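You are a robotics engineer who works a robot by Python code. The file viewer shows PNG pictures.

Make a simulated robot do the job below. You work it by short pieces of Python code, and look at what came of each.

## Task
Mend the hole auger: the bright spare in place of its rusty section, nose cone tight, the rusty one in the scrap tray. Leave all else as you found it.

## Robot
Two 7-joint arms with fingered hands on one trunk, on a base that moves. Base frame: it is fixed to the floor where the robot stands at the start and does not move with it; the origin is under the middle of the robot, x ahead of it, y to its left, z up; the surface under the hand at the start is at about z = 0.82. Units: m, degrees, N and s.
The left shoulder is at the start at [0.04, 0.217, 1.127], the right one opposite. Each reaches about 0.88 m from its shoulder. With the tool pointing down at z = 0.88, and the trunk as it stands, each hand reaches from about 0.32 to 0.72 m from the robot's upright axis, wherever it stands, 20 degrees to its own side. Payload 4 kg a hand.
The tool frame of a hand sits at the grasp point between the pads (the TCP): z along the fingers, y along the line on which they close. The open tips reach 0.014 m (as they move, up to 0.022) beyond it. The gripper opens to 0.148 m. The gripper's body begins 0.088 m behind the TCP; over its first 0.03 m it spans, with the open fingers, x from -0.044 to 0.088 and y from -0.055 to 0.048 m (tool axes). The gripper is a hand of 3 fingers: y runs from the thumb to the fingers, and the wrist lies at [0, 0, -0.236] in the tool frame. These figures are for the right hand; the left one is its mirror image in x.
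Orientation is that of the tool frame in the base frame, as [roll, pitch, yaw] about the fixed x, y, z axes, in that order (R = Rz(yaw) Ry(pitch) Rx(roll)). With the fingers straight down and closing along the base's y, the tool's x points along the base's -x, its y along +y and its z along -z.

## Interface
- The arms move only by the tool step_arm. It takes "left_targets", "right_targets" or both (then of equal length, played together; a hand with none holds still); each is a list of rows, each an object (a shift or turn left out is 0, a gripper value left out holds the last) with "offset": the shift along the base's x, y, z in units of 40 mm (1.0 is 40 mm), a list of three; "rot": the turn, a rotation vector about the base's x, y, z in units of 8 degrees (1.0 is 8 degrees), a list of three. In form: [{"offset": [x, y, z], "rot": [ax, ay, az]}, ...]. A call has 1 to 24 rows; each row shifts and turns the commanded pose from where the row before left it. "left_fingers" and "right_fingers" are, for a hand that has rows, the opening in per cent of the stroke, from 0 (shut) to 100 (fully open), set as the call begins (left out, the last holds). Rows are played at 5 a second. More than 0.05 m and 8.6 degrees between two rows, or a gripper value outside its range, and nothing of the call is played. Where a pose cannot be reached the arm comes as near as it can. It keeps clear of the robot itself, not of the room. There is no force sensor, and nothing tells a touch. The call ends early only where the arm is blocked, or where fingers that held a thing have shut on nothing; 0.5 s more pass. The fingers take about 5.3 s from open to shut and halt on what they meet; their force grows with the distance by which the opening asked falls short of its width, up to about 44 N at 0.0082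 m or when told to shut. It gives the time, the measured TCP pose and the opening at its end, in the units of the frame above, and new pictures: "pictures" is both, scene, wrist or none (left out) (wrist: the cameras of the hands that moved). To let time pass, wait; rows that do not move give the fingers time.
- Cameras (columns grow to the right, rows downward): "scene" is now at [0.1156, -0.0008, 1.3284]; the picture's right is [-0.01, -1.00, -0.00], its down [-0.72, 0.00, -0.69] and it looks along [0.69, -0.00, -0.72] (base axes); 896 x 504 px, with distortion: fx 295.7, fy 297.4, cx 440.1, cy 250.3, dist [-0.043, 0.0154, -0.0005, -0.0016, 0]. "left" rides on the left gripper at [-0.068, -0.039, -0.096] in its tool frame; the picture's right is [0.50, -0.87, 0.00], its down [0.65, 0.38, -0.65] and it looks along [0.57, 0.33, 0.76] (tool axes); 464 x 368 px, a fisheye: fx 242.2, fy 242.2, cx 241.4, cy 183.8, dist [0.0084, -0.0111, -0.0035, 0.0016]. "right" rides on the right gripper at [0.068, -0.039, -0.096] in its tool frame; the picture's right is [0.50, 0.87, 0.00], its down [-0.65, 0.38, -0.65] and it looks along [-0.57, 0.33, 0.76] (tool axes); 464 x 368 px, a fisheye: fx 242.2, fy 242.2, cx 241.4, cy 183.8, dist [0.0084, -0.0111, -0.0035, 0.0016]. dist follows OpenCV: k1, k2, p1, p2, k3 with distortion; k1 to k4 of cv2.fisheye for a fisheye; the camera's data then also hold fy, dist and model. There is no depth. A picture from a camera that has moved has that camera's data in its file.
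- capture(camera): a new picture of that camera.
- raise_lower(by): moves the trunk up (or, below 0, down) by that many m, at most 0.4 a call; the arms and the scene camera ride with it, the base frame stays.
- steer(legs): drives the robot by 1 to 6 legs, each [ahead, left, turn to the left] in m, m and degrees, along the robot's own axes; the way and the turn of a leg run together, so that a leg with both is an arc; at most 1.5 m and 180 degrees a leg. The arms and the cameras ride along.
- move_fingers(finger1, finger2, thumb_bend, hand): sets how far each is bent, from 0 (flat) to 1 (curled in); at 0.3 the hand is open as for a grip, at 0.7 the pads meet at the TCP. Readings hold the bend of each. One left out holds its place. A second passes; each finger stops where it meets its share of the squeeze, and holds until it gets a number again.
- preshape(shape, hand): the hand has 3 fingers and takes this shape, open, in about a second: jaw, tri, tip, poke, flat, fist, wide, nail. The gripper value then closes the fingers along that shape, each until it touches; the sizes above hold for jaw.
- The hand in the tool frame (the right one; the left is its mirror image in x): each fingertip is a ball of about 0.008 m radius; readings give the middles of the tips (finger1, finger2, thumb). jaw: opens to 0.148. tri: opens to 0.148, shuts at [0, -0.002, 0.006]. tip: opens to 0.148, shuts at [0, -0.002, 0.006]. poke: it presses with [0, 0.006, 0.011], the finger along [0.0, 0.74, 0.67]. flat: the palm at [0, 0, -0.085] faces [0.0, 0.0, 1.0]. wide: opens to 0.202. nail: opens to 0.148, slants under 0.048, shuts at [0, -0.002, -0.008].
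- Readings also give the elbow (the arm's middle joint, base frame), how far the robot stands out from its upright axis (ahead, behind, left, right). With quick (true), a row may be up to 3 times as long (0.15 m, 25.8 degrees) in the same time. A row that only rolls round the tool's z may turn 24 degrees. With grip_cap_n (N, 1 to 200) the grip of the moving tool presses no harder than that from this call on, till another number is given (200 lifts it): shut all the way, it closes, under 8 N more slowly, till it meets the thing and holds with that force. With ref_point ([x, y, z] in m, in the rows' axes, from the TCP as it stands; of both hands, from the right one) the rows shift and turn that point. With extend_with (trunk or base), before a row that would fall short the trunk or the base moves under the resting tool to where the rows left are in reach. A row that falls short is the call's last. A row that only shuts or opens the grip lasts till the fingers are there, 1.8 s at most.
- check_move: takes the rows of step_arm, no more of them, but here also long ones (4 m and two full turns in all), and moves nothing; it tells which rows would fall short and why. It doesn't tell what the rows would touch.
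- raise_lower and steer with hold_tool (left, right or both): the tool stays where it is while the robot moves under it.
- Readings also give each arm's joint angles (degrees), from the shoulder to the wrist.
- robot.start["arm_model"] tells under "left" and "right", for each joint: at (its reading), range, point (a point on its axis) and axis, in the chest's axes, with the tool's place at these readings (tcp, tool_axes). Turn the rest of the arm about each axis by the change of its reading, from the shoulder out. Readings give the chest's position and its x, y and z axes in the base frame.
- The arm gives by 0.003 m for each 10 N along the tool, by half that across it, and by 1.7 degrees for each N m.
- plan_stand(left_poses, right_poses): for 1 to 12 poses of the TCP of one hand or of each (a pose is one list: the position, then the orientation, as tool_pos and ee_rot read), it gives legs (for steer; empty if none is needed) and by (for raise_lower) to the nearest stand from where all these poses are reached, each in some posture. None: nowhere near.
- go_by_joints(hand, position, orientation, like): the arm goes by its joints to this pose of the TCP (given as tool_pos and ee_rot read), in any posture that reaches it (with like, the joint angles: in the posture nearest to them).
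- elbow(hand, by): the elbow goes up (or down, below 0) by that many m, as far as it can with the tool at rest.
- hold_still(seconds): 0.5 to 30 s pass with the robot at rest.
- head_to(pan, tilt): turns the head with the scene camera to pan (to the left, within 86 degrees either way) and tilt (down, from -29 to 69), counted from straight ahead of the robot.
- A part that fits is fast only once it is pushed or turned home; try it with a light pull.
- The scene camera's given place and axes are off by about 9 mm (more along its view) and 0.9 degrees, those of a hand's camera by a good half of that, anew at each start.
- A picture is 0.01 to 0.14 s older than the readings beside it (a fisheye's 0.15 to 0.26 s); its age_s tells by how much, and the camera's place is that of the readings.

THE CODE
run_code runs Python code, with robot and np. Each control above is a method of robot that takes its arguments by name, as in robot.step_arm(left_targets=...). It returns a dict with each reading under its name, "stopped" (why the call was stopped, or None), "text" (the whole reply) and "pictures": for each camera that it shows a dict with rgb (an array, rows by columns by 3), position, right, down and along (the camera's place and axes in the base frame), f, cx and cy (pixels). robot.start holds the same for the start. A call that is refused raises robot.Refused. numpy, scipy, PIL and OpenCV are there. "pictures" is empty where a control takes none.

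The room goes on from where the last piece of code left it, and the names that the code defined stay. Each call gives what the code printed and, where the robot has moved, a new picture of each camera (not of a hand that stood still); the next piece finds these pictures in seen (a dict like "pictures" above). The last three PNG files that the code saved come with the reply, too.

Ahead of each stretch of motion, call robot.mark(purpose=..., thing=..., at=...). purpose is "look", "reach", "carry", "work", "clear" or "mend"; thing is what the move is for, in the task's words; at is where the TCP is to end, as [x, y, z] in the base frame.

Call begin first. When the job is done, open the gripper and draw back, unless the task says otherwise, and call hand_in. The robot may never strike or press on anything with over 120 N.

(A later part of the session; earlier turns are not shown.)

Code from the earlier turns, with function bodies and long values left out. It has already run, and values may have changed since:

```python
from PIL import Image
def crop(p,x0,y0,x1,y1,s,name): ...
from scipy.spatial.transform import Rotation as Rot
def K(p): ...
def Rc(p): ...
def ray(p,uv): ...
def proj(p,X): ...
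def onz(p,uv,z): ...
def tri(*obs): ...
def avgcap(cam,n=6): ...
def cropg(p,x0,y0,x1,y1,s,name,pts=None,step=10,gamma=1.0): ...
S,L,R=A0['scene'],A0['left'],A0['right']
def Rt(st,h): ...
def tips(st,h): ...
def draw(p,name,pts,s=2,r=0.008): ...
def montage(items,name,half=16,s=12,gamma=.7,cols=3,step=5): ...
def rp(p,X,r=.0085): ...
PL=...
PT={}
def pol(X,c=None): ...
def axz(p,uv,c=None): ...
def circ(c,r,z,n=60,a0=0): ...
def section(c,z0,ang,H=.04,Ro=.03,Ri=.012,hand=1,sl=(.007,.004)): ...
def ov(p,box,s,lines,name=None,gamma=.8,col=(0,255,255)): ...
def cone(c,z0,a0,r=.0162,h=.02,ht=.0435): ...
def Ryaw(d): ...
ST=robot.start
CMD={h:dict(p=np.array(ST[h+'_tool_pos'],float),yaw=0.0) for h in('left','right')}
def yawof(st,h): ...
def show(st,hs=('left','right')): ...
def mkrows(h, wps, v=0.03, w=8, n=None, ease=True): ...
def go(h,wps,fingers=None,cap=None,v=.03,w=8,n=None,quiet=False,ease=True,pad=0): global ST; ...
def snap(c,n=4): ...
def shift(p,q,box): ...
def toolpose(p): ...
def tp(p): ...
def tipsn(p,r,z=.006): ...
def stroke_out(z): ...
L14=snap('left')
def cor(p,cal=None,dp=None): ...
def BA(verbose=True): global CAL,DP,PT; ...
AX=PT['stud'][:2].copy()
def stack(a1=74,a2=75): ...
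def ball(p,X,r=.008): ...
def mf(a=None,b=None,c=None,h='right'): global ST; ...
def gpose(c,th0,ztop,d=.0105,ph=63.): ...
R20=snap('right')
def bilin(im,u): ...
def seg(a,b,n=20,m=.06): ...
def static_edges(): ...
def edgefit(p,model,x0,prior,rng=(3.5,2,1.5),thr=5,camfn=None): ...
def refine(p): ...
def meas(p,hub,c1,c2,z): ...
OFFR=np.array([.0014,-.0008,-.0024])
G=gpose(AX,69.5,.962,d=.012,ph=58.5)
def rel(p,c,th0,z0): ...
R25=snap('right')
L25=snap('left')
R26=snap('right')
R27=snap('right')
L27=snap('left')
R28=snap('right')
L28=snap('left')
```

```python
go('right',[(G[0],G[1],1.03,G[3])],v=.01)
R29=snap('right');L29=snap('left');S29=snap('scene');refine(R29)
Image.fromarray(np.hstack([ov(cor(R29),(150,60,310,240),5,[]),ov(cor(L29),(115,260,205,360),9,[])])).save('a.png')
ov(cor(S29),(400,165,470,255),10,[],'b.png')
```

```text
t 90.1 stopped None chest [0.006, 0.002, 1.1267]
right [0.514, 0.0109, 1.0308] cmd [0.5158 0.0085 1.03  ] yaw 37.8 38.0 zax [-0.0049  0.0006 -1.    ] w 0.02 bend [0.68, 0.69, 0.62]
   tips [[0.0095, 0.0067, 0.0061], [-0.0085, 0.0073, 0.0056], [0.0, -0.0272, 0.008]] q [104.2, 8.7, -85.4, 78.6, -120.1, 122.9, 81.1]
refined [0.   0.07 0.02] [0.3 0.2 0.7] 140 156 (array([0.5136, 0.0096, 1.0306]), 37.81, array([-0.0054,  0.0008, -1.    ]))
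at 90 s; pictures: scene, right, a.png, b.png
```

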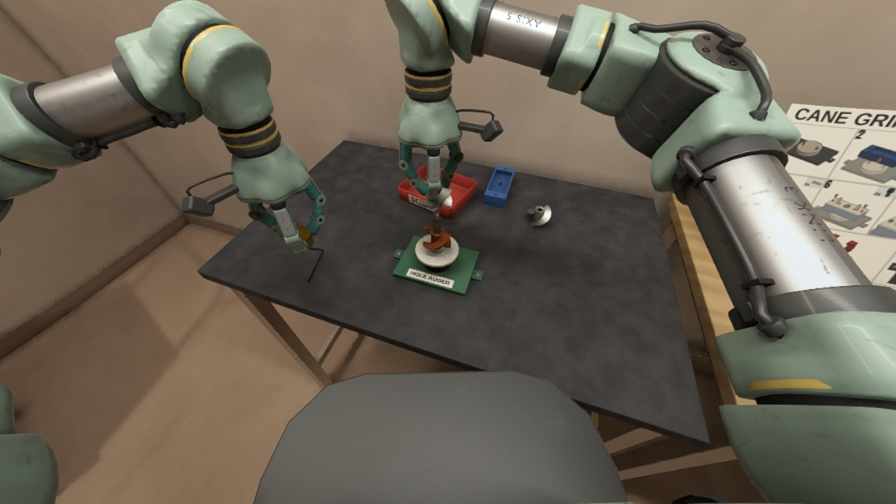

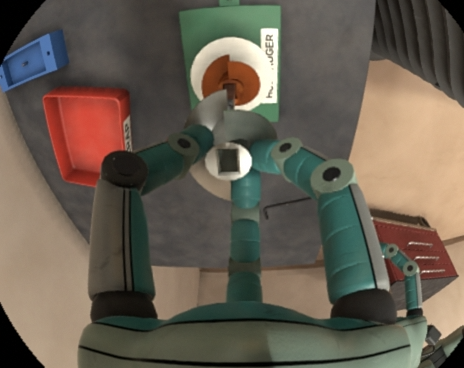

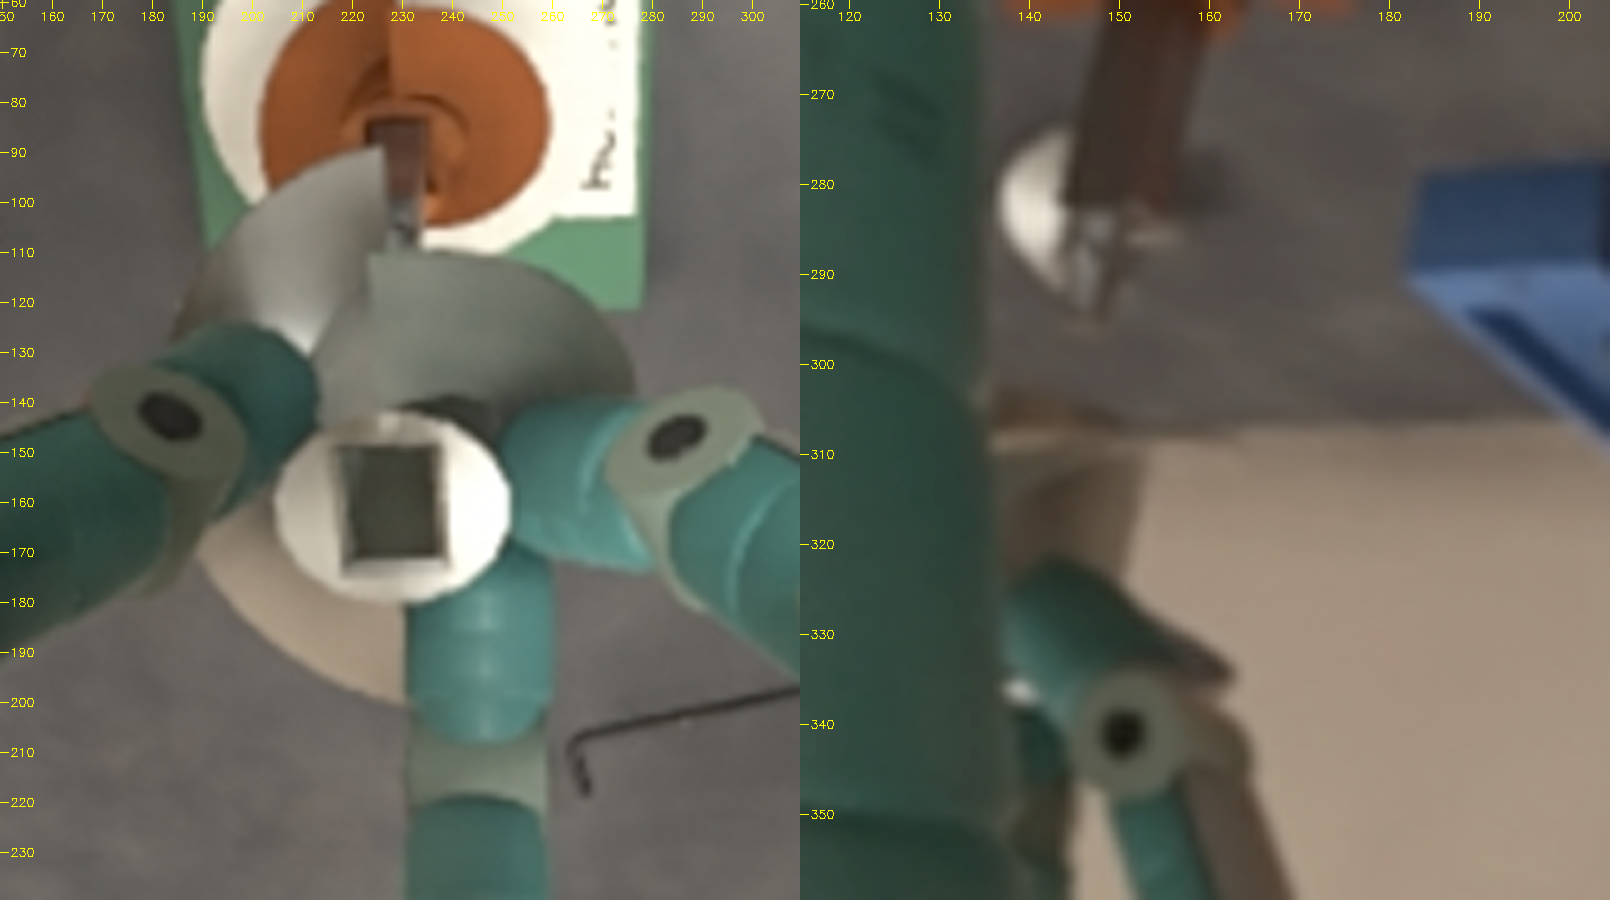

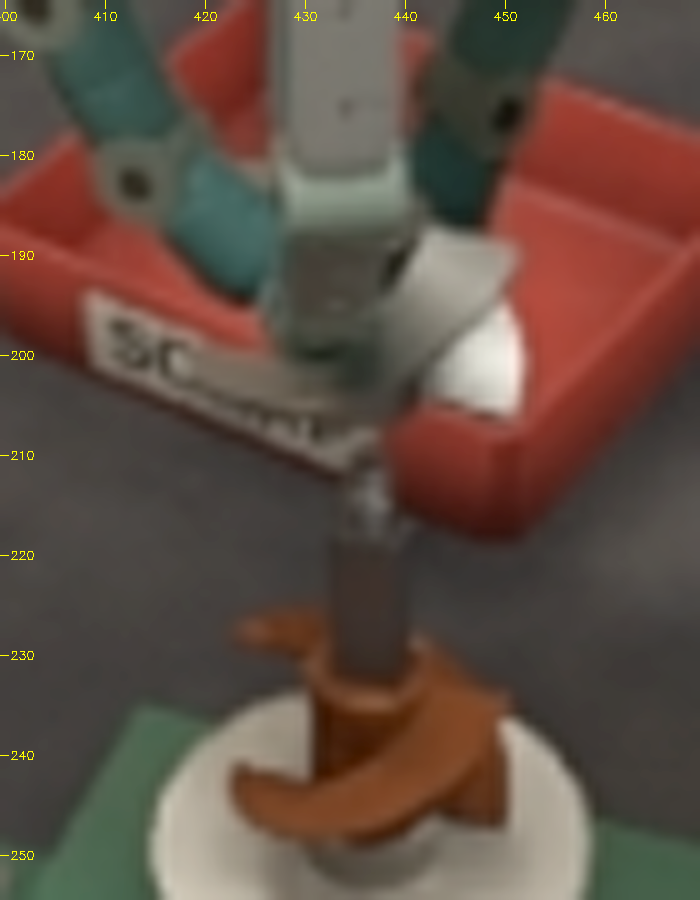

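```python
GA=G.copy()  # command that lines a held section up with the shaft
go('right',[(.510,-.07,1.025,38),(.503,-.15,.975,38),(.5,-.195,.90,38),(.5,-.2,.863,38)],v=.03)
R30=snap('right');refine(R30)
Image.fromarray(np.hstack([ov(cor(p),(150,60,310,240),5,[]) for p in(R29,R30)])).save('a.png')
```

```text
t 93.3 stopped None chest [0.0055, 0.0003, 1.1258]
right [0.4991, -0.2003, 0.8638] cmd [ 0.5   -0.2    0.863] yaw 37.8 38.0 zax [-0.0035  0.0017 -1.    ] w 0.02 bend [0.68, 0.69, 0.62]
   tips [[0.0095, 0.0067, 0.0061], [-0.0085, 0.0073, 0.0056], [0.0, -0.0272, 0.008]] q [86.0, 40.6, -88.6, 102.5, -128.0, 108.4, 79.3]
refined [-0.02  0.03  0.05] [-0.1  1.2  0.1] 75 98 (array([ 0.4985, -0.1987,  0.8637]), 37.81, array([-0.0035,  0.0024, -1.    ]))
at 93 s; pictures: scene, right, a.png
```

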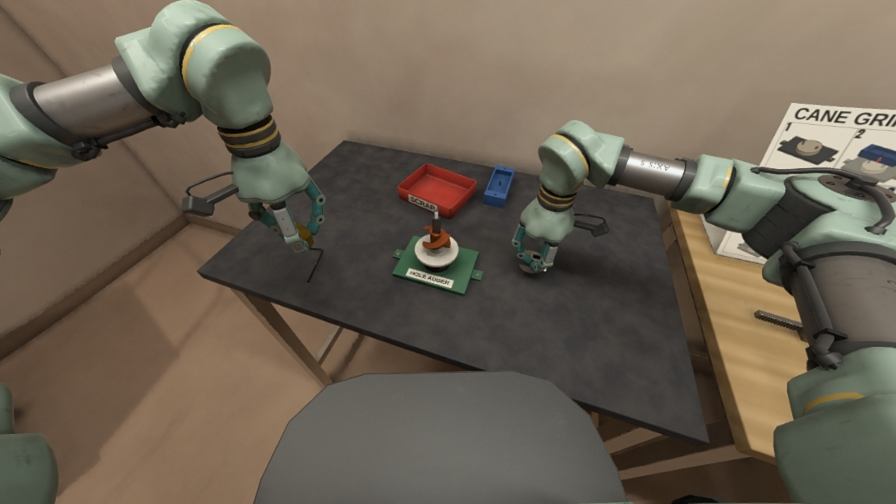

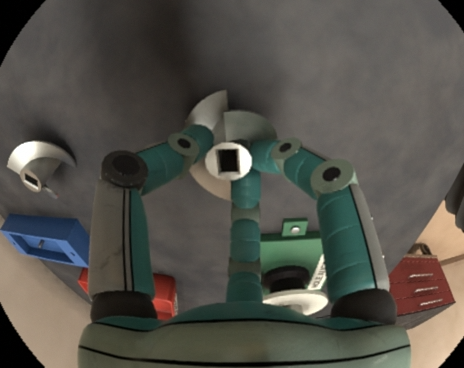

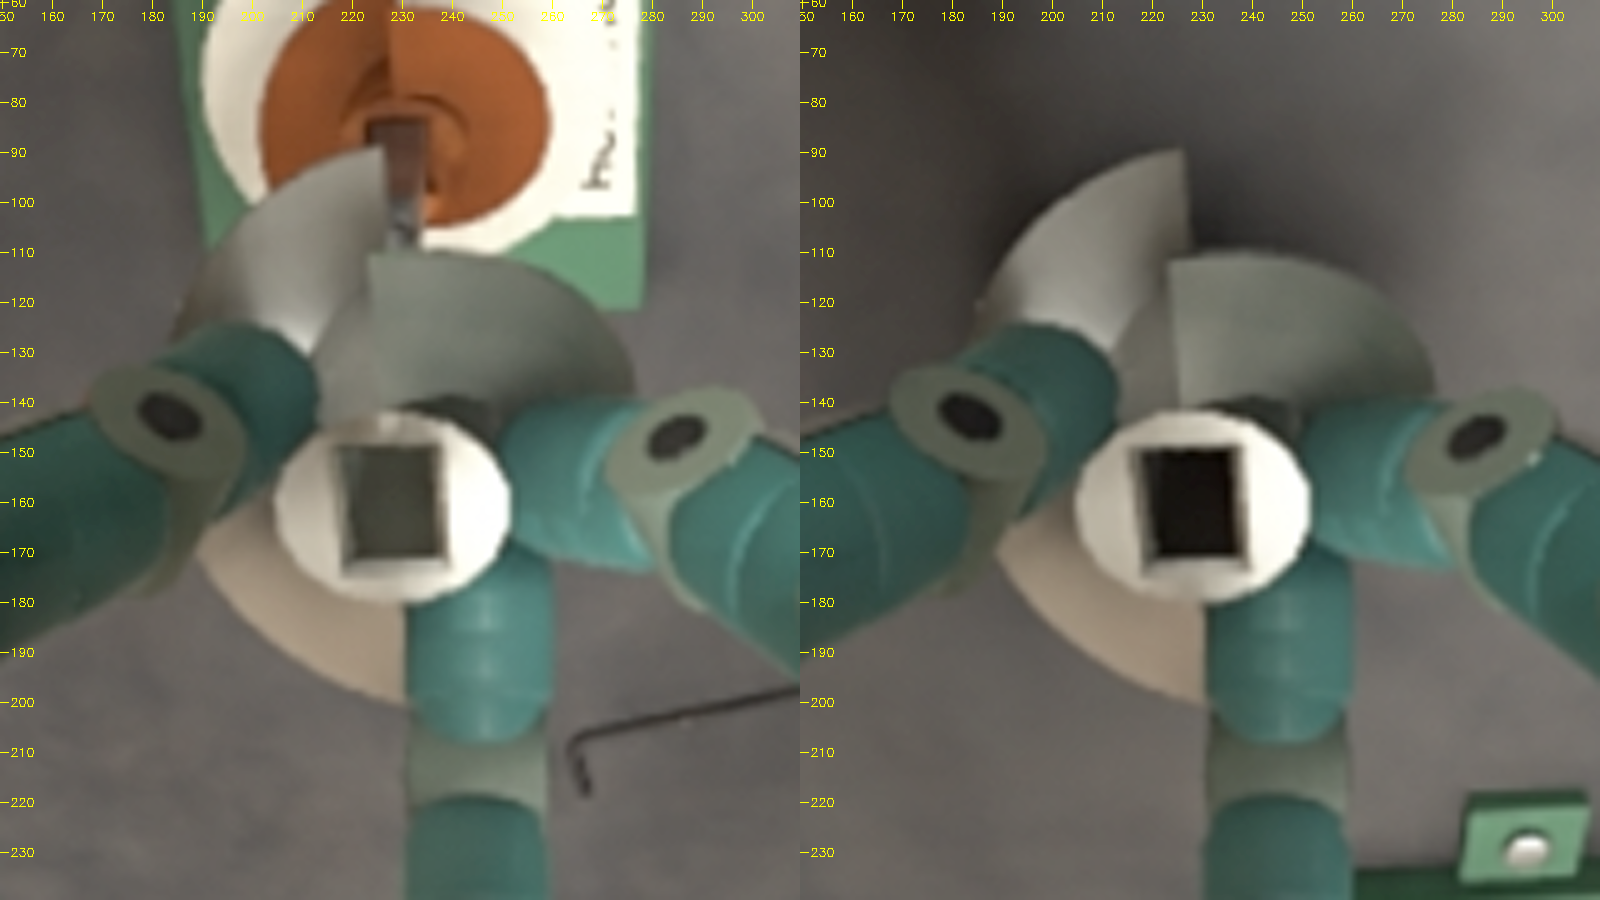

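```python
go('right',[(.5,-.2,.8555,38)],v=.004)
R31=snap('right');print(shift(R30,R31,(208,143,250,178)))
robot.mark(purpose='clear',thing='upper bright section',at=[.5,-.2,.90])
mf(.668,.668,.555)
R32=snap('right');refine(R32)
Image.fromarray(np.hstack([ov(cor(p),(170,70,290,220),4,[]) for p in(R31,R32,R26)])).save('a.png')
```

```text
t 94.2 stopped None chest [0.0055, 0.0004, 1.1258]
right [0.4979, -0.1985, 0.858] cmd [ 0.5    -0.2     0.8555] yaw 37.8 38.0 zax [-0.0035  0.0017 -1.    ] w 0.02 bend [0.68, 0.69, 0.62]
   tips [[0.0095, 0.0067, 0.0061], [-0.0085, 0.0073, 0.0056], [0.0, -0.0272, 0.008]] q [85.3, 40.5, -88.7, 102.5, -128.4, 107.8, 79.7]
[-0.02297542  0.00603729]
stopped None bend [0.67, 0.66, 0.55] r [0.0123 0.0163 0.0397] z [0.0069 0.0056 0.0076] [0.4971, -0.198, 0.8575]
refined [-0.1   0.06  0.04] [-0.1  1.6 -0.2] 83 114 (array([ 0.4979, -0.1975,  0.8573]), 37.79, array([-0.0035,  0.0031, -1.    ]))
at 96 s; pictures: scene, right, a.png
```

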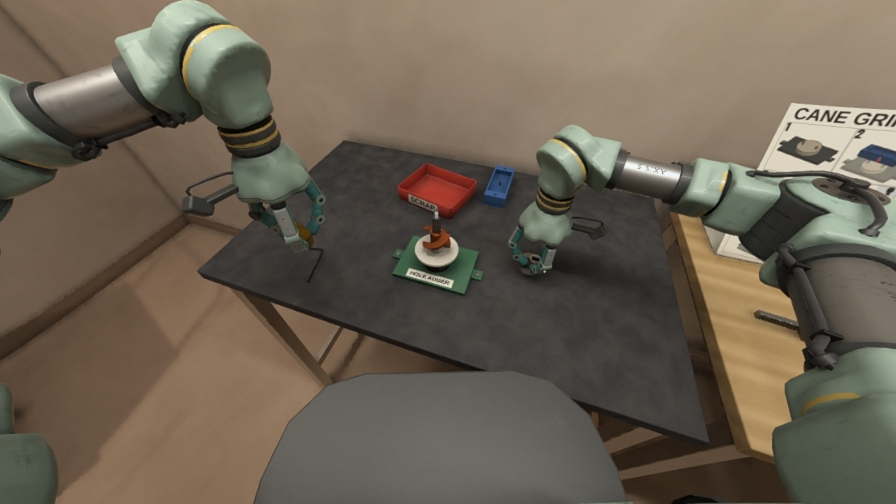

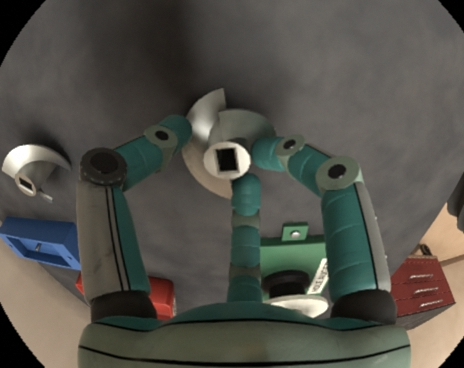

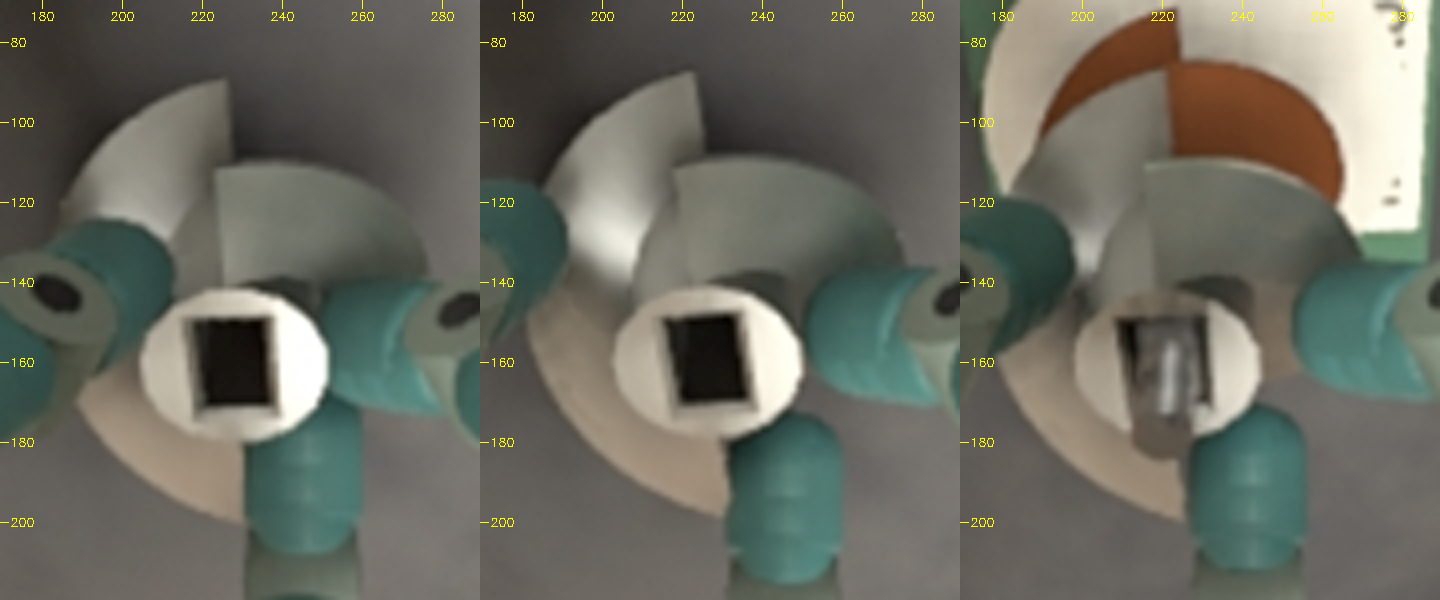

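```python
go('right',[(.4972,-.1988,.856,38),(.4972,-.1988,.866,38)],v=.003,ease=False,quiet=True)
R33=snap('right');refine(R33)
go('right',[(.4972,-.1988,.90,38)],v=.012)
R34=snap('right');refine(R34)
Image.fromarray(np.hstack([ov(cor(p),(170,60,290,220),4,[]) for p in(R32,R33,R34)])).save('a.png')
```

```text
refined [0.02 0.02 0.03] [-0.2  0.2  0.3] 82 106 (array([ 0.496 , -0.1965,  0.8665]), 37.85, array([-0.0026,  0.0013, -1.    ]))
t 98.3 stopped None chest [0.0053, 0.0004, 1.1258]
right [0.4955, -0.1982, 0.9004] cmd [ 0.4972 -0.1988  0.9   ] yaw 37.8 38.0 zax [-0.0035  0.0017 -1.    ] w 0.0314 bend [0.66, 0.66, 0.55]
   tips [[0.0126, 0.0075, 0.0061], [-0.0125, 0.0075, 0.0062], [-0.0001, -0.0357, 0.0058]] q [90.2, 40.5, -88.0, 103.4, -126.0, 112.2, 78.4]
refined [-0.   -0.06 -0.01] [-0.9 -0.4  0.6] 85 130 (array([ 0.496 , -0.1976,  0.9011]), 37.81, array([-0.0016,  0.0021, -1.    ]))
at 98 s; pictures: scene, right, a.png
```

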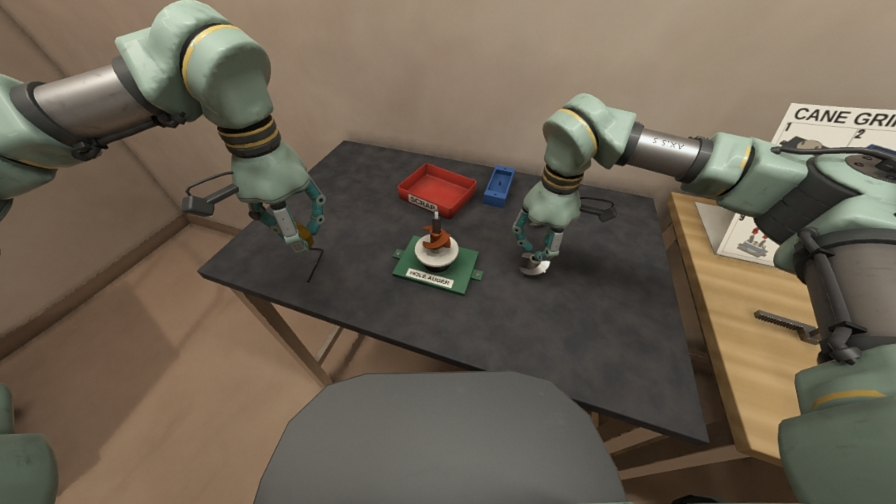

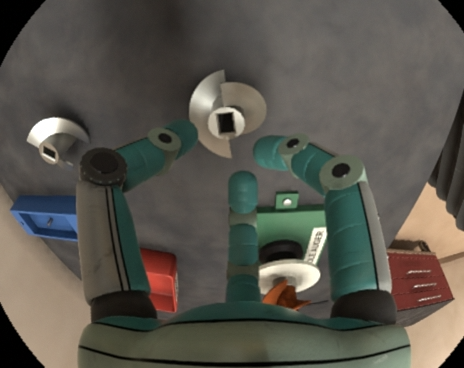

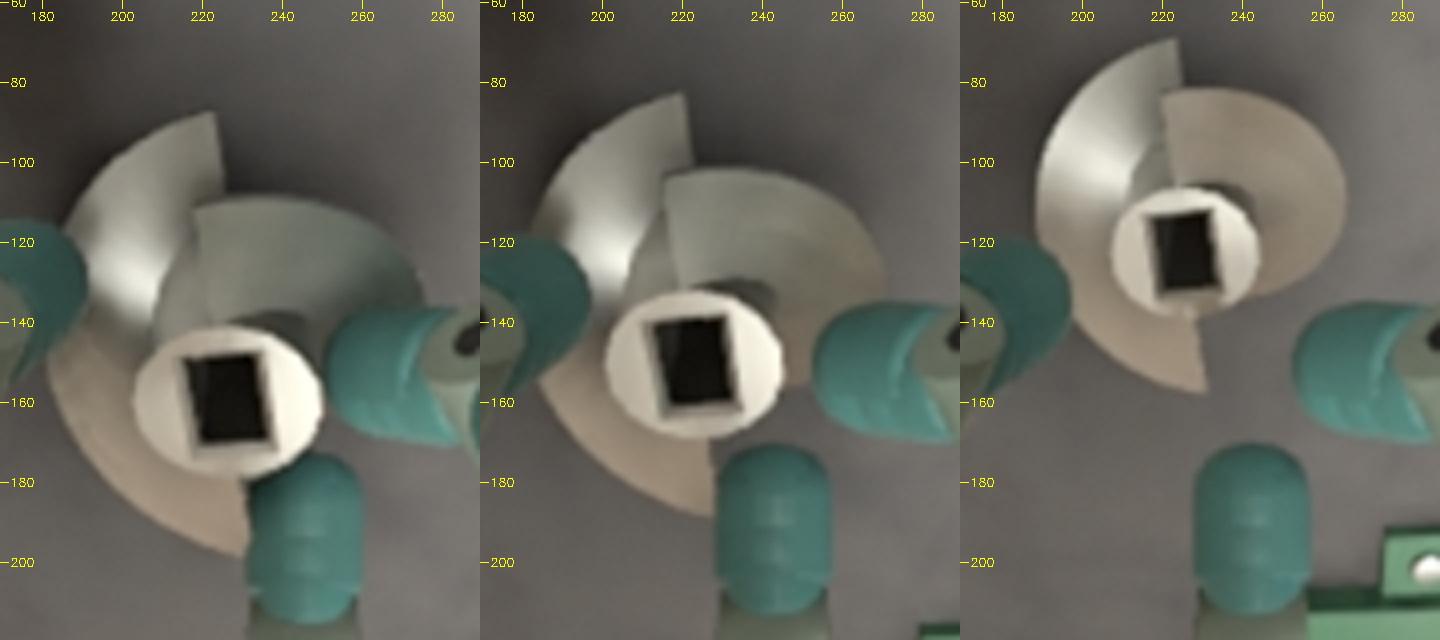

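```python
meas(R34,(225.6,123),(219.5,82.8),(231,157.8),.858)
G=gpose(AX,71.5,.9235,d=.012,ph=59);G[0]+=.0003;print(G)
robot.mark(purpose='reach',thing='rusty section',at=(G[:3]-OFFR).tolist())
go('right',[(.502,-.15,.975,38.5),(.508,-.07,1.008,39.5),(G[0],G[1]-.01,1.008,G[3]),(G[0],G[1],1.0,G[3]),(G[0],G[1],.995,G[3])],v=.03,quiet=True)
go('right',[(G[0],G[1],.942,G[3])],v=.018)
R35=snap('right');L35=snap('left');refine(R35);rel(R35,AX,71.5,.8865)
Image.fromarray(np.hstack([ov(cor(R35),(160,50,310,220),5,m) for m in(section(AX,.8865,71.5,H=.038,Ro=.029,Ri=.0125),[])])).save('a.png')
```

```text
hub [ 0.5041 -0.2068  0.858 ] mid [ 0.5042 -0.2067  0.858 ] dia 0.0584 ang 73.4
[ 0.51474818  0.00863494  0.9211     40.5       ]
t 102.8 stopped None chest [0.0052, 0.0015, 1.1256]
right [0.5121, 0.0106, 0.9431] cmd [0.5147 0.0086 0.942 ] yaw 40.4 40.5 zax [-0.0064 -0.0032 -1.    ] w 0.0314 bend [0.66, 0.66, 0.55]
   tips [[0.0126, 0.0075, 0.0061], [-0.0125, 0.0075, 0.0062], [-0.0001, -0.0357, 0.0058]] q [94.3, 9.6, -86.1, 83.6, -125.6, 116.9, 84.9]
refined [ 0.    0.05 -0.01] [-0.5  0.7  0.2] 131 152 (array([0.5126, 0.0101, 0.9431]), 40.32, array([-0.004 , -0.0035, -1.    ]))
  tip r 0.0239 phase 90.6 h 0.0506
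  tip r 0.0239 phase 27.3 h 0.0504
  tip r 0.0229 phase 59.1 h 0.0508
at 103 s; pictures: scene, right, a.png
```

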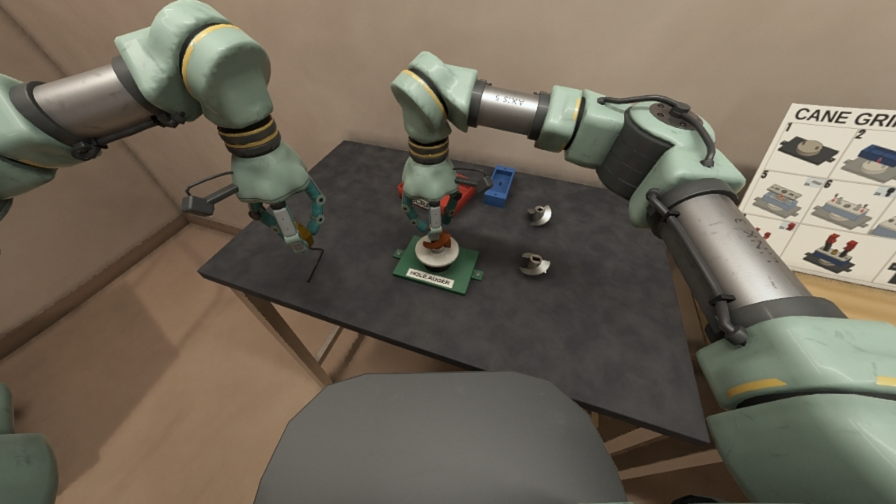

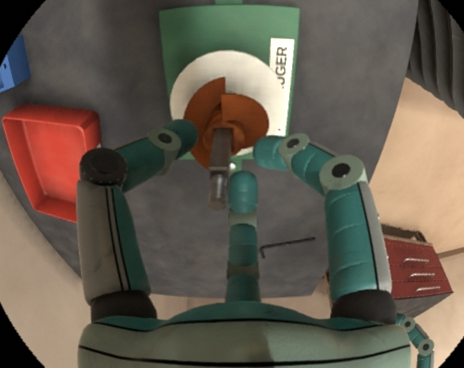

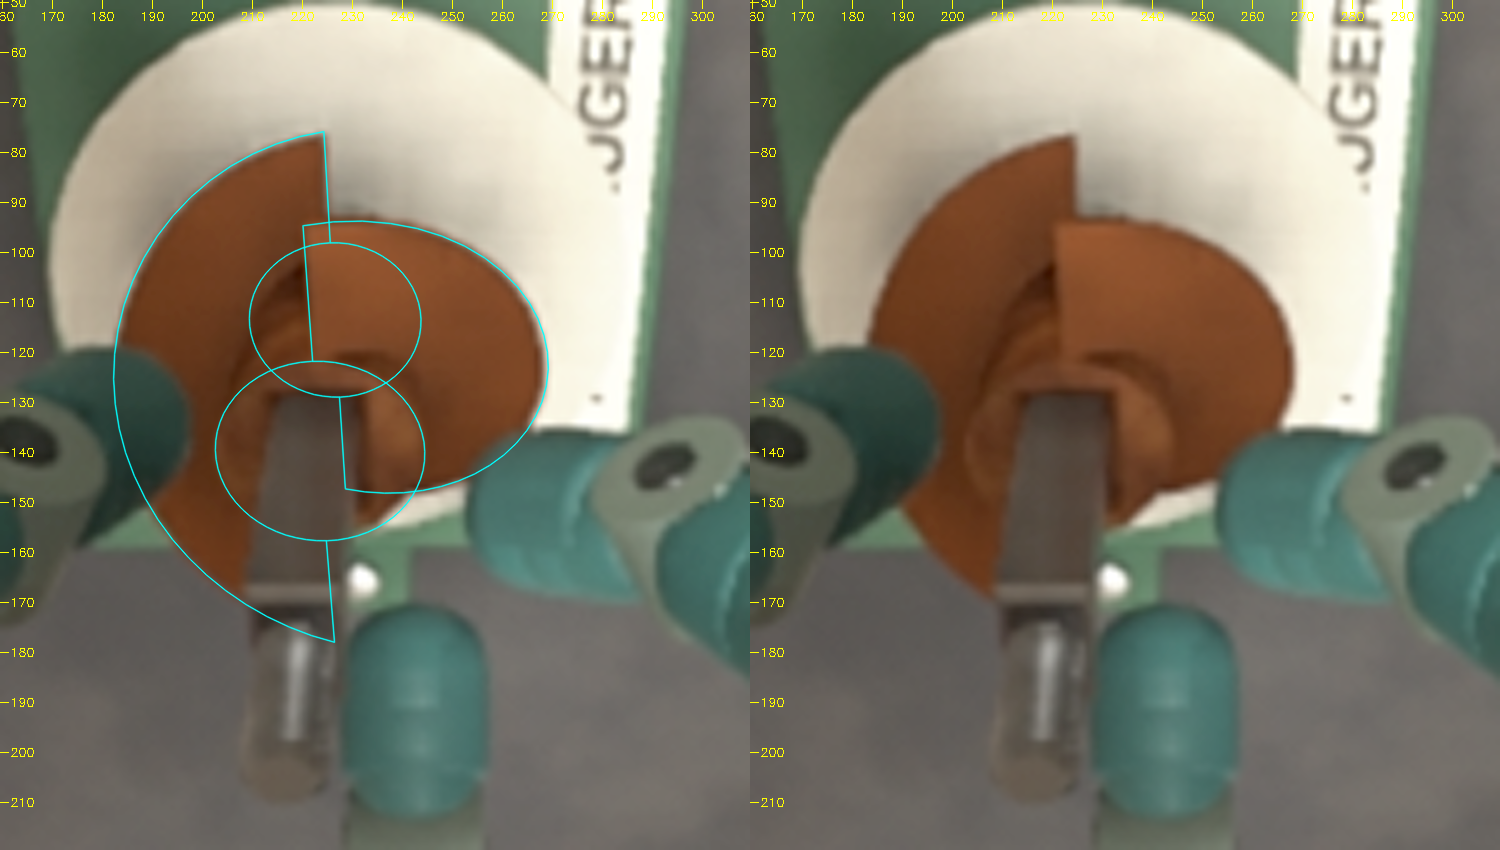

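```python
G[2]=.9216;G[0]+=.0003;G[1]-=.0002
go('right',[G],v=.008)
R36=snap('right');refine(R36);rel(R36,AX,70.7,.8865)
mf(.73,.73,.63)
R37=snap('right');L37=snap('left');refine(R37);rel(R37,AX,70.7,.8865)
Image.fromarray(np.hstack([ov(cor(p),(170,60,290,230),4,[]) for p in(R36,R37,R27)])).save('a.png')
```

```text
t 104.3 stopped None chest [0.005, 0.0016, 1.1256]
right [0.512, 0.0098, 0.9244] cmd [0.515  0.0084 0.9216] yaw 40.4 40.5 zax [-0.0064 -0.0032 -1.    ] w 0.031 bend [0.66, 0.66, 0.55]
   tips [[0.0126, 0.0075, 0.0061], [-0.0125, 0.0075, 0.0062], [-0.0001, -0.0357, 0.0058]] q [92.2, 9.9, -86.7, 84.2, -126.6, 115.3, 85.9]
refined [-0.01  0.04 -0.02] [-0.3 -0.8 -0.6] 119 146 (array([0.5122, 0.0094, 0.9241]), 40.36, array([-0.0038, -0.0065, -1.    ]))
  tip r 0.0241 phase 93.5 h 0.0316
  tip r 0.0232 phase 29.3 h 0.0313
  tip r 0.0232 phase 58.0 h 0.0319
stopped None bend [0.69, 0.7, 0.62] r [0.0108 0.0098 0.028 ] z [0.0057 0.0048 0.0082] [0.5149, 0.0084, 0.9236]
refined [ 0.    0.11 -0.02] [ 0.1 -0.2 -1.1] 115 144 (array([0.5138, 0.0082, 0.9236]), 40.31, array([-0.0002, -0.0068, -1.    ]))
  tip r 0.0189 phase 89.5 h 0.0314
  tip r 0.0182 phase 36.1 h 0.0322
  tip r 0.0175 phase 59.8 h 0.029
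at 106 s; pictures: scene, right, a.png
```

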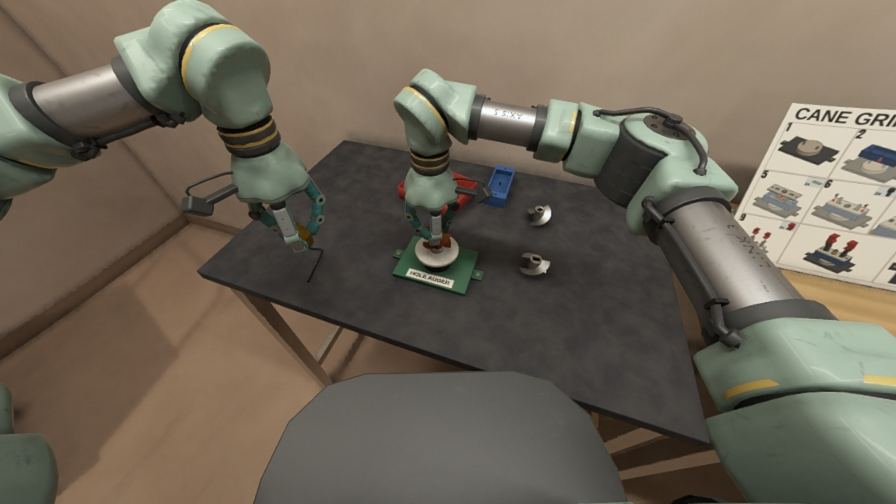

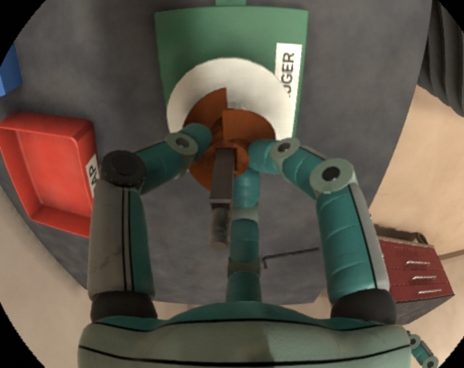

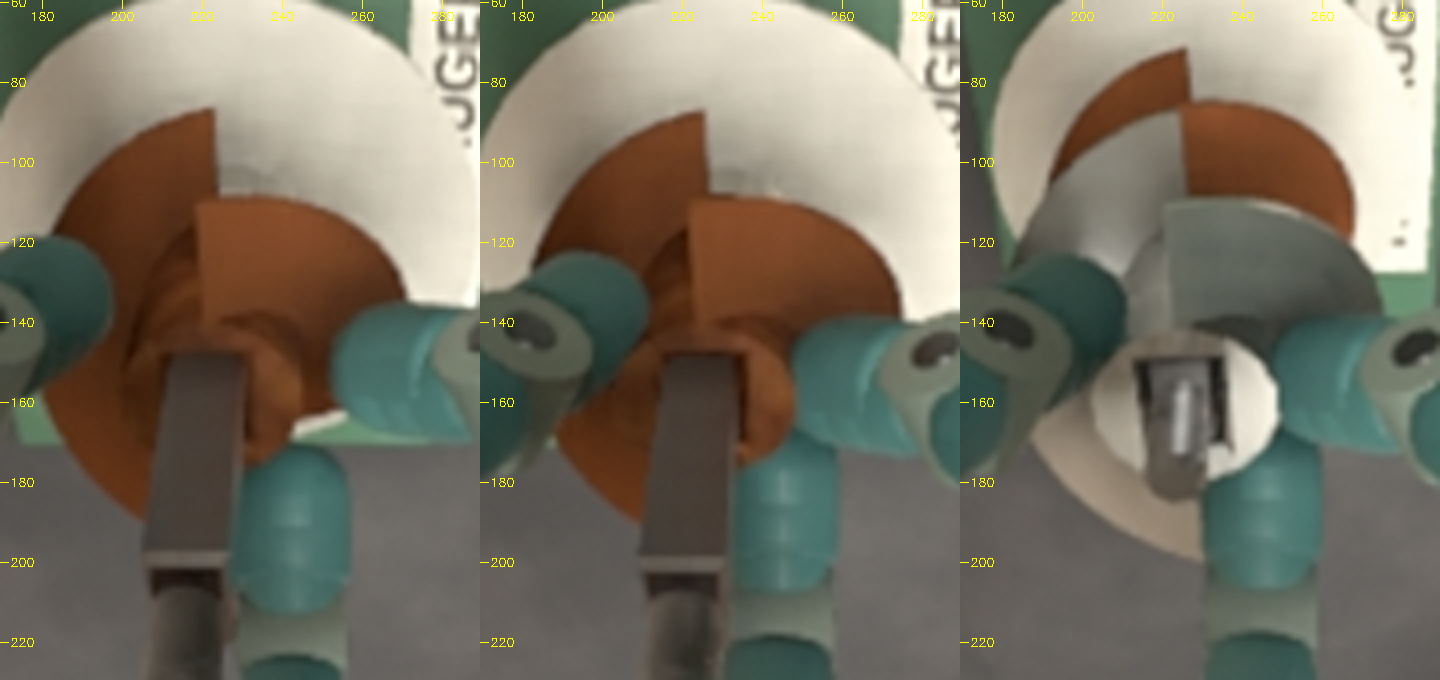

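```python
robot.mark(purpose='carry',thing='rusty section',at=[.74,-.005,.862])
go('right',[(.5163,.0080,.926,40.2),(.5163,.0080,.955,40.0)],v=.008)
R38=snap('right');refine(R38);d=shift(R37,R38,(222,105,280,138));print(d)
if abs(d).max()<4:
    go('right',[(.5163,.0080,1.03,40.0)],v=.012)
R39=snap('right');L39=snap('left');S39=snap('scene');refine(R39)
Image.fromarray(np.hstack([ov(cor(p),(170,60,290,230),4,[]) for p in(R37,R38,R39)])).save('a.png')
TC=np.mean([PT[k] for k in PL['tray']],0);print(TC)
for x in (.75,.735,.72):
    rows,_=mkrows('right',[(.62,.004,1.02,40),(x-.02,-.003,.95,40),(x,-.003,.90,40),(x,-.003,.86,40)])
    print(x,robot.check_move(right_targets=rows)['text'])
```

```text
t 107.7 stopped None chest [0.0064, 0.001, 1.1262]
right [0.5146, 0.0085, 0.9549] cmd [0.5163 0.008  0.955 ] yaw 40.2 40.0 zax [-0.004  -0.0034 -1.    ] w 0.0201 bend [0.68, 0.7, 0.62]
   tips [[0.0091, 0.0067, 0.0057], [-0.0076, 0.0062, 0.0048], [0.0002, -0.0265, 0.0082]] q [95.8, 9.7, -86.2, 83.1, -124.6, 117.6, 84.0]
refined [ 0.01  0.07 -0.01] [ 0.7 -0.3 -0.7] 139 157 (array([0.5145, 0.0078, 0.9552]), 40.3, array([-0.0053, -0.0052, -1.    ]))
[ 0.69906485 -0.19360957]
t 110.0 stopped None chest [0.0059, 0.0013, 1.1262]
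right [0.515, 0.0105, 1.031] cmd [0.5163 0.008  1.03  ] yaw 40.3 40.0 zax [-0.004  -0.0034 -1.    ] w 0.0201 bend [0.68, 0.69, 0.62]
   tips [[0.0094, 0.0078, 0.0059], [-0.0083, 0.0083, 0.0048], [0.0002, -0.0248, 0.0078]] q [104.5, 8.4, -85.7, 78.2, -119.9, 123.0, 78.4]
refined [ 0.08  0.02 -0.01] [ 0.1 -0.9 -0.4] 142 157 (array([0.5138, 0.0097, 1.0306]), 40.34, array([-0.0059, -0.0052, -1.    ]))
[ 0.76687176 -0.00430622  0.86063248]
0.75 right hand would fall short: row 5, 6, 7, 8, 9, 10 (row 5: the arm is stretched; short by 0.008 m and 0.0 degrees; no clear posture reaches the last pose from here; it does with the base 0.2 m ahead and 0.0 to the left; with extend_with the robot looks for a place from which the rows are in reach)
right fingertips at the last pose, as now bent (base frame): [[0.736, -0.001, 0.856], [0.749, 0.01, 0.857], [0.764, -0.021, 0.855]]
0.735 right hand would fall short: row 6, 7, 8, 9, 10 (row 6: the arm is stretched; short by 0.03 m and 0.0 degrees; no clear posture reaches the last pose from here; it does with the base 0.2 m ahead and 0.0 to the left; with extend_with the robot looks for a place from which the rows are in reach)
right fingertips at the last pose, as now bent (base frame): [[0.721, -0.001, 0.855], [0.734, 0.01, 0.856], [0.749, -0.021, 0.854]]
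0.72 right hand would fall short: row 6, 7, 8, 9, 10 (row 6: the arm is stretched; short by 0.02 m and 0.0 degrees; no clear posture reaches the last pose from here; it does with the base 0.2 m ahead and 0.0 to the left; with extend_with the robot looks for a place from which the rows are in reach)
right fingertips at the last pose, as now bent (base frame): [[0.706, -0.001, 0.855], [0.719, 0.01, 0.856], [0.734, -0.021, 0.854]]
at 110 s; pictures: scene, right, a.png
```

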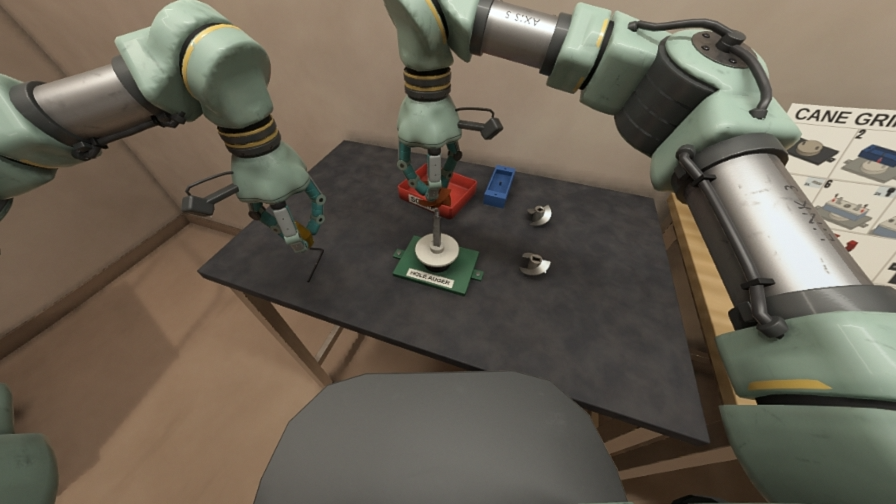

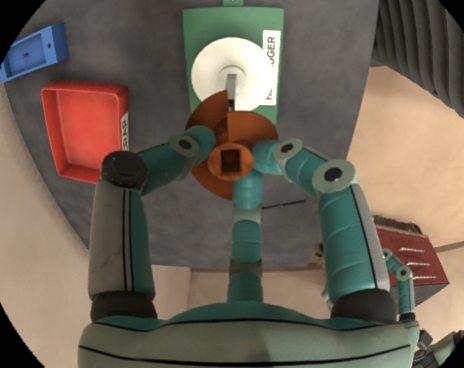

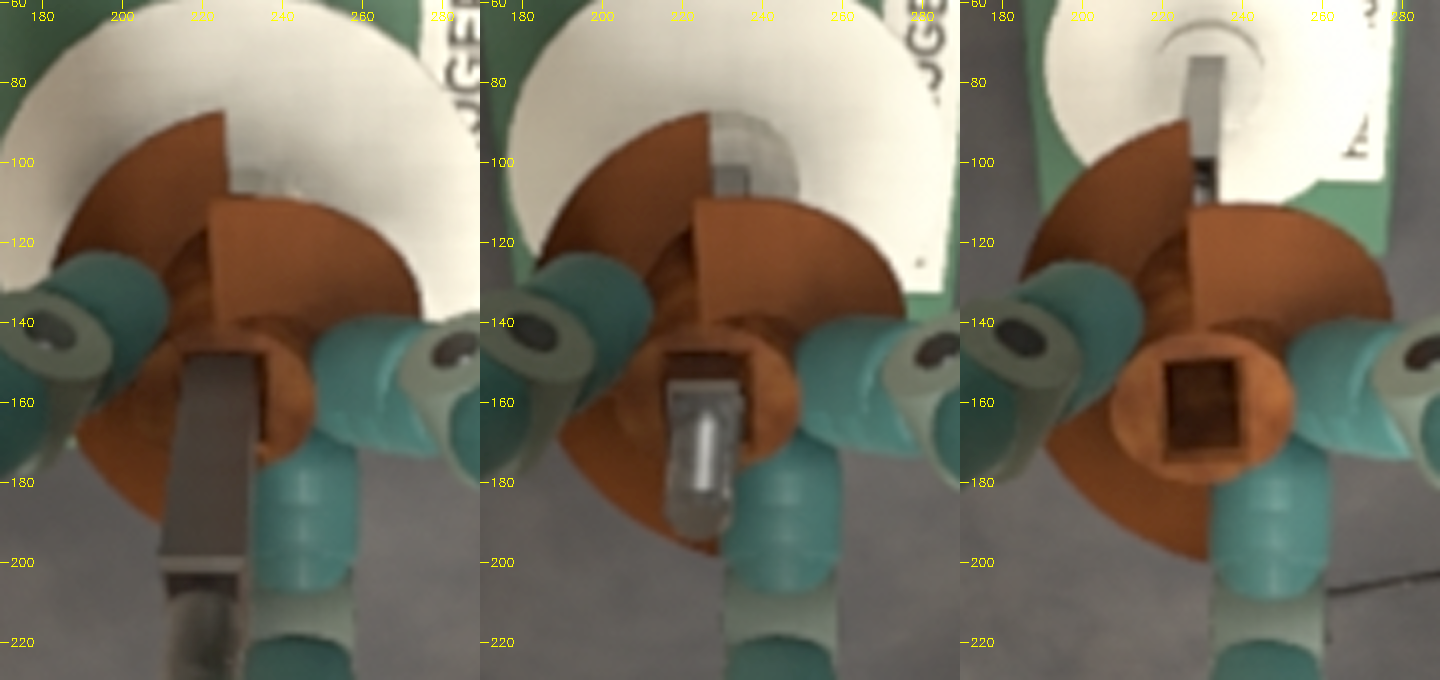

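```python
GB=np.array([.5163,.0080,1.03,40.0])
X,Rr_=toolpose(R39);q=cor(R39,None,{})
nrm=Rr_@np.array([.5,-.866,0]);rad=Rr_@np.array([.866,.5,0])
for u in [(288,148),(333,174)]:
    d=ray(q,u);t=(0.010-(q['position']-X)@nrm)/(d@nrm);Y=q['position']+t*d-X;print('joint r',Y@rad,'up',Y[2])
# tray floor corner seen in the scene and right pictures
print(tri((cor(S),(426.7,173.8)),(cor(R),(226.3,257)),(cor(R20),(40,156.5))))
print(tri((cor(S),(426,163)),(cor(R),(225.5,268.5)),(cor(R20),(29,170))))
TAX=np.array([np.sin(np.radians(16)),-np.cos(np.radians(16)),0])
CMD['right']['tilt']=0.
def mkrows5(h,wps,v=.03,w=7.5):
    P=np.array([np.r_[CMD[h]['p'],CMD[h]['yaw'],CMD[h].get('tilt',0)]]+[np.array(x,float) for x in wps])
    d=np.diff(P,axis=0);c=np.maximum(np.linalg.norm(d[:,:3],axis=1)/v,np.hypot(d[:,3],d[:,4])/w)+1e-9;s=np.r_[0,np.cumsum(c)]
    n=int(np.ceil(s[-1]+(1 if s[-1]>2 else 0)-1e-6));wt=np.ones(n)
    if n>3: wt[0]=wt[-1]=.5
    t=np.r_[0,np.cumsum(wt)]/wt.sum()*s[-1];Q=np.array([np.interp(t,s,P[:,i]) for i in range(5)]).T
    Rs=[Rot.from_rotvec(TAX*np.radians(x[4]))*Rot.from_euler('z',x[3],degrees=True) for x in Q]
    return [dict(offset=((Q[i+1,:3]-Q[i,:3])/.04).tolist(),rot=(np.degrees((Rs[i+1]*Rs[i].inv()).as_rotvec())/8).tolist()) for i in range(n)],P[-1]
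def go5(h,wps,v=.03,w=7.5):
    global ST
    rows,e=mkrows5(h,wps,v,w);assert len(rows)<=24
    ST=robot.step_arm(**{h+'_targets':rows});CMD[h]=dict(p=e[:3].copy(),yaw=e[3],tilt=e[4]);show(ST,[h])
    if ST['stopped']: print(ST['text'])
W=[(.62,-.004,1.015,62,6),(.70,-.017,.96,84,12),(.722,-.02,.915,93,14),(.722,-.02,.877,93,14)]
rows,_=mkrows5('right',W+[(.722,-.02,.858,93,14)]);print(len(rows),robot.check_move(right_targets=rows)['text'])
```

```text
joint r 0.02912594148795653 up 0.015848948091368387
joint r 0.042434103567933805 up 0.042321471848146386
(array([0.86  , 0.0226, 0.8291]), [array([ 0.6, -0.1]), array([-0.7, -0. ]), array([1.3, 1.4])])
(array([0.8638, 0.0238, 0.8628]), [array([ 0.5, -0.1]), array([-0.5, -0.2]), array([1. , 1.4])])
12 right hand would fall short: row 10 (row 10: the arm is stretched; short by 0.018 m and 2.0 degrees; no clear posture reaches the last pose from here; it does with the base 0.1 m ahead and 0.0 to the left; it does with the tool turned by [1.0, -15.0, -1.0] degrees about the base axes; with extend_with the robot looks for a place from which the rows are in reach)
right fingertips at the last pose, as now bent (base frame): [[0.715, -0.027, 0.851], [0.713, -0.011, 0.853], [0.746, -0.017, 0.858]]
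at 110 s; pictures: scene
```

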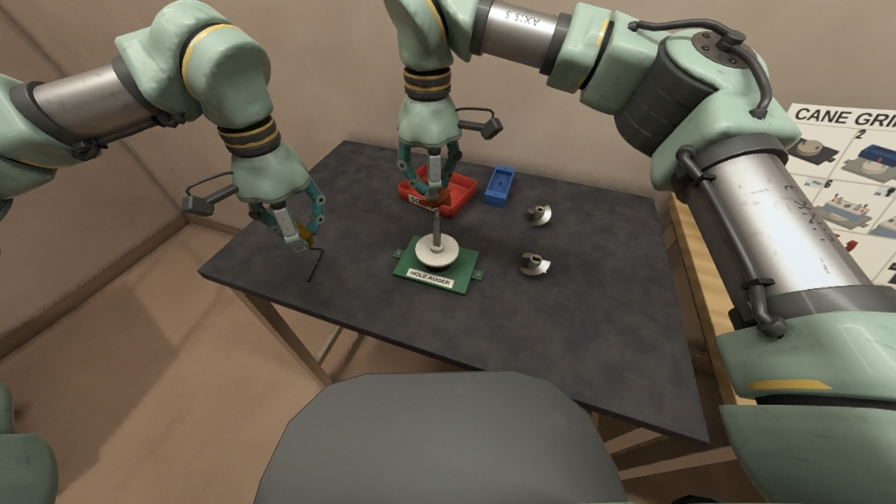

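```python
for x,y,tl in ((.715,-.023,14),(.715,-.023,17),(.715,-.023,20),(.715,-.023,23)):
    W=[(.62,-.004,1.015,62,tl*.5),(.695,-.019,.96,84,tl*.9),(x,y,.915,93,tl),(x,y,.877,93,tl)]
    rows,_=mkrows5('right',W+[(x,y,.858,93,tl)],v=.025);print(x,tl,len(rows),robot.check_move(right_targets=rows)['text'][:330])
GS=gpose(PT['spare'],124,.858,d=.012,ph=59);print(GS)
rows,_=mkrows5('right',[(.6,-.15,1.0,70,0),(GS[0],GS[1],.93,GS[3],0),(*GS,0)],v=.025);print(robot.check_move(right_targets=rows)['text'][:330])
```

```text
0.715 14 14 every row is in reach
right fingertips at the last pose, as now bent (base frame): [[0.707, -0.03, 0.851], [0.706, -0.014, 0.853], [0.739, -0.02, 0.859]]
0.715 17 14 every row is in reach
right fingertips at the last pose, as now bent (base frame): [[0.708, -0.03, 0.851], [0.706, -0.014, 0.853], [0.739, -0.02, 0.86]]
0.715 20 14 every row is in reach
right fingertips at the last pose, as now bent (base frame): [[0.708, -0.03, 0.851], [0.707, -0.013, 0.853], [0.739, -0.02, 0.861]]
0.715 23 14 every row is in reach
right fingertips at the last pose, as now bent (base frame): [[0.709, -0.03, 0.85], [0.707, -0.013, 0.853], [0.739, -0.02, 0.863]]
[ 0.65160146 -0.25481806  0.8556     93.        ]
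every row is in reach
right fingertips at the last pose, as now bent (base frame): [[0.642, -0.263, 0.851], [0.641, -0.246, 0.852], [0.675, -0.252, 0.85]]
at 110 s; pictures: scene
```

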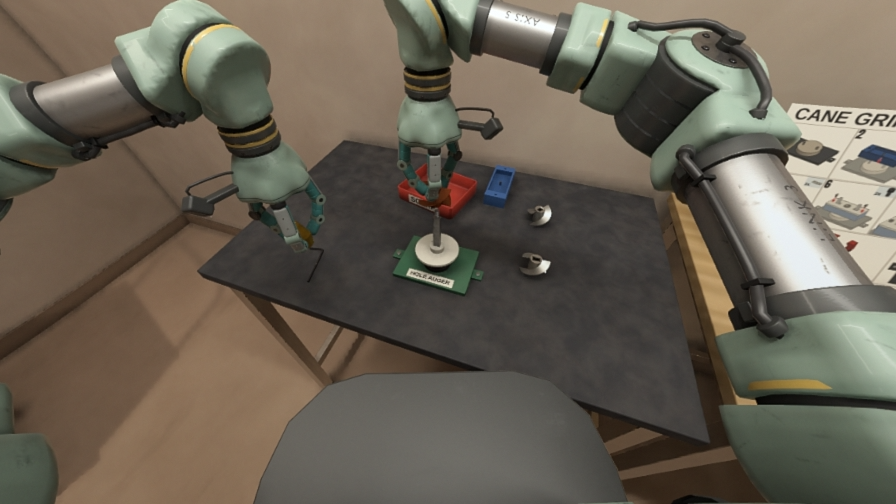

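```python
x,y,tl=.716,-.021,17
W=[(.62,-.004,1.015,62,tl*.5),(.695,-.018,.96,84,tl*.9),(x,y,.915,93,tl),(x,y,.876,93,tl)]
rows,_=mkrows5('right',W+[(x,y,.856,93,tl)],v=.025);c=robot.check_move(right_targets=rows)['text'];print(c[:200])
if c.startswith('every'):
    robot.mark(purpose='carry',thing='rusty section',at=[x,y,.861])
    go5('right',W,v=.025)
    R40=snap('right');L40=snap('left');S40=snap('scene');print(tp(R40))
    ov(cor(S40),(390,130,510,230),8,[],'a.png');ov(cor(L40),(180,230,320,350),7,[],'b.png')
```

```text
every row is in reach
right fingertips at the last pose, as now bent (base frame): [[0.709, -0.028, 0.849], [0.707, -0.011, 0.851], [0.74, -0.018, 0.858]]
t 114.2 stopped None chest [0.0063, 0.0013, 1.1262]
right [0.7137, -0.0188, 0.8792] cmd [ 0.716 -0.021  0.876] yaw 93.7 93.0 zax [ 0.2763  0.0766 -0.958 ] w 0.0201 bend [0.68, 0.69, 0.62]
   tips [[0.0085, 0.0092, 0.0061], [-0.0083, 0.0083, 0.0048], [0.0002, -0.0248, 0.0078]] q [89.0, -0.1, -92.6, 37.7, -120.1, 85.3, 11.2]
(array([ 0.7149, -0.019 ,  0.8759]), 93.79, array([ 0.2791,  0.0764, -0.9572]))
at 114 s; pictures: scene, right, a.png, b.png
```

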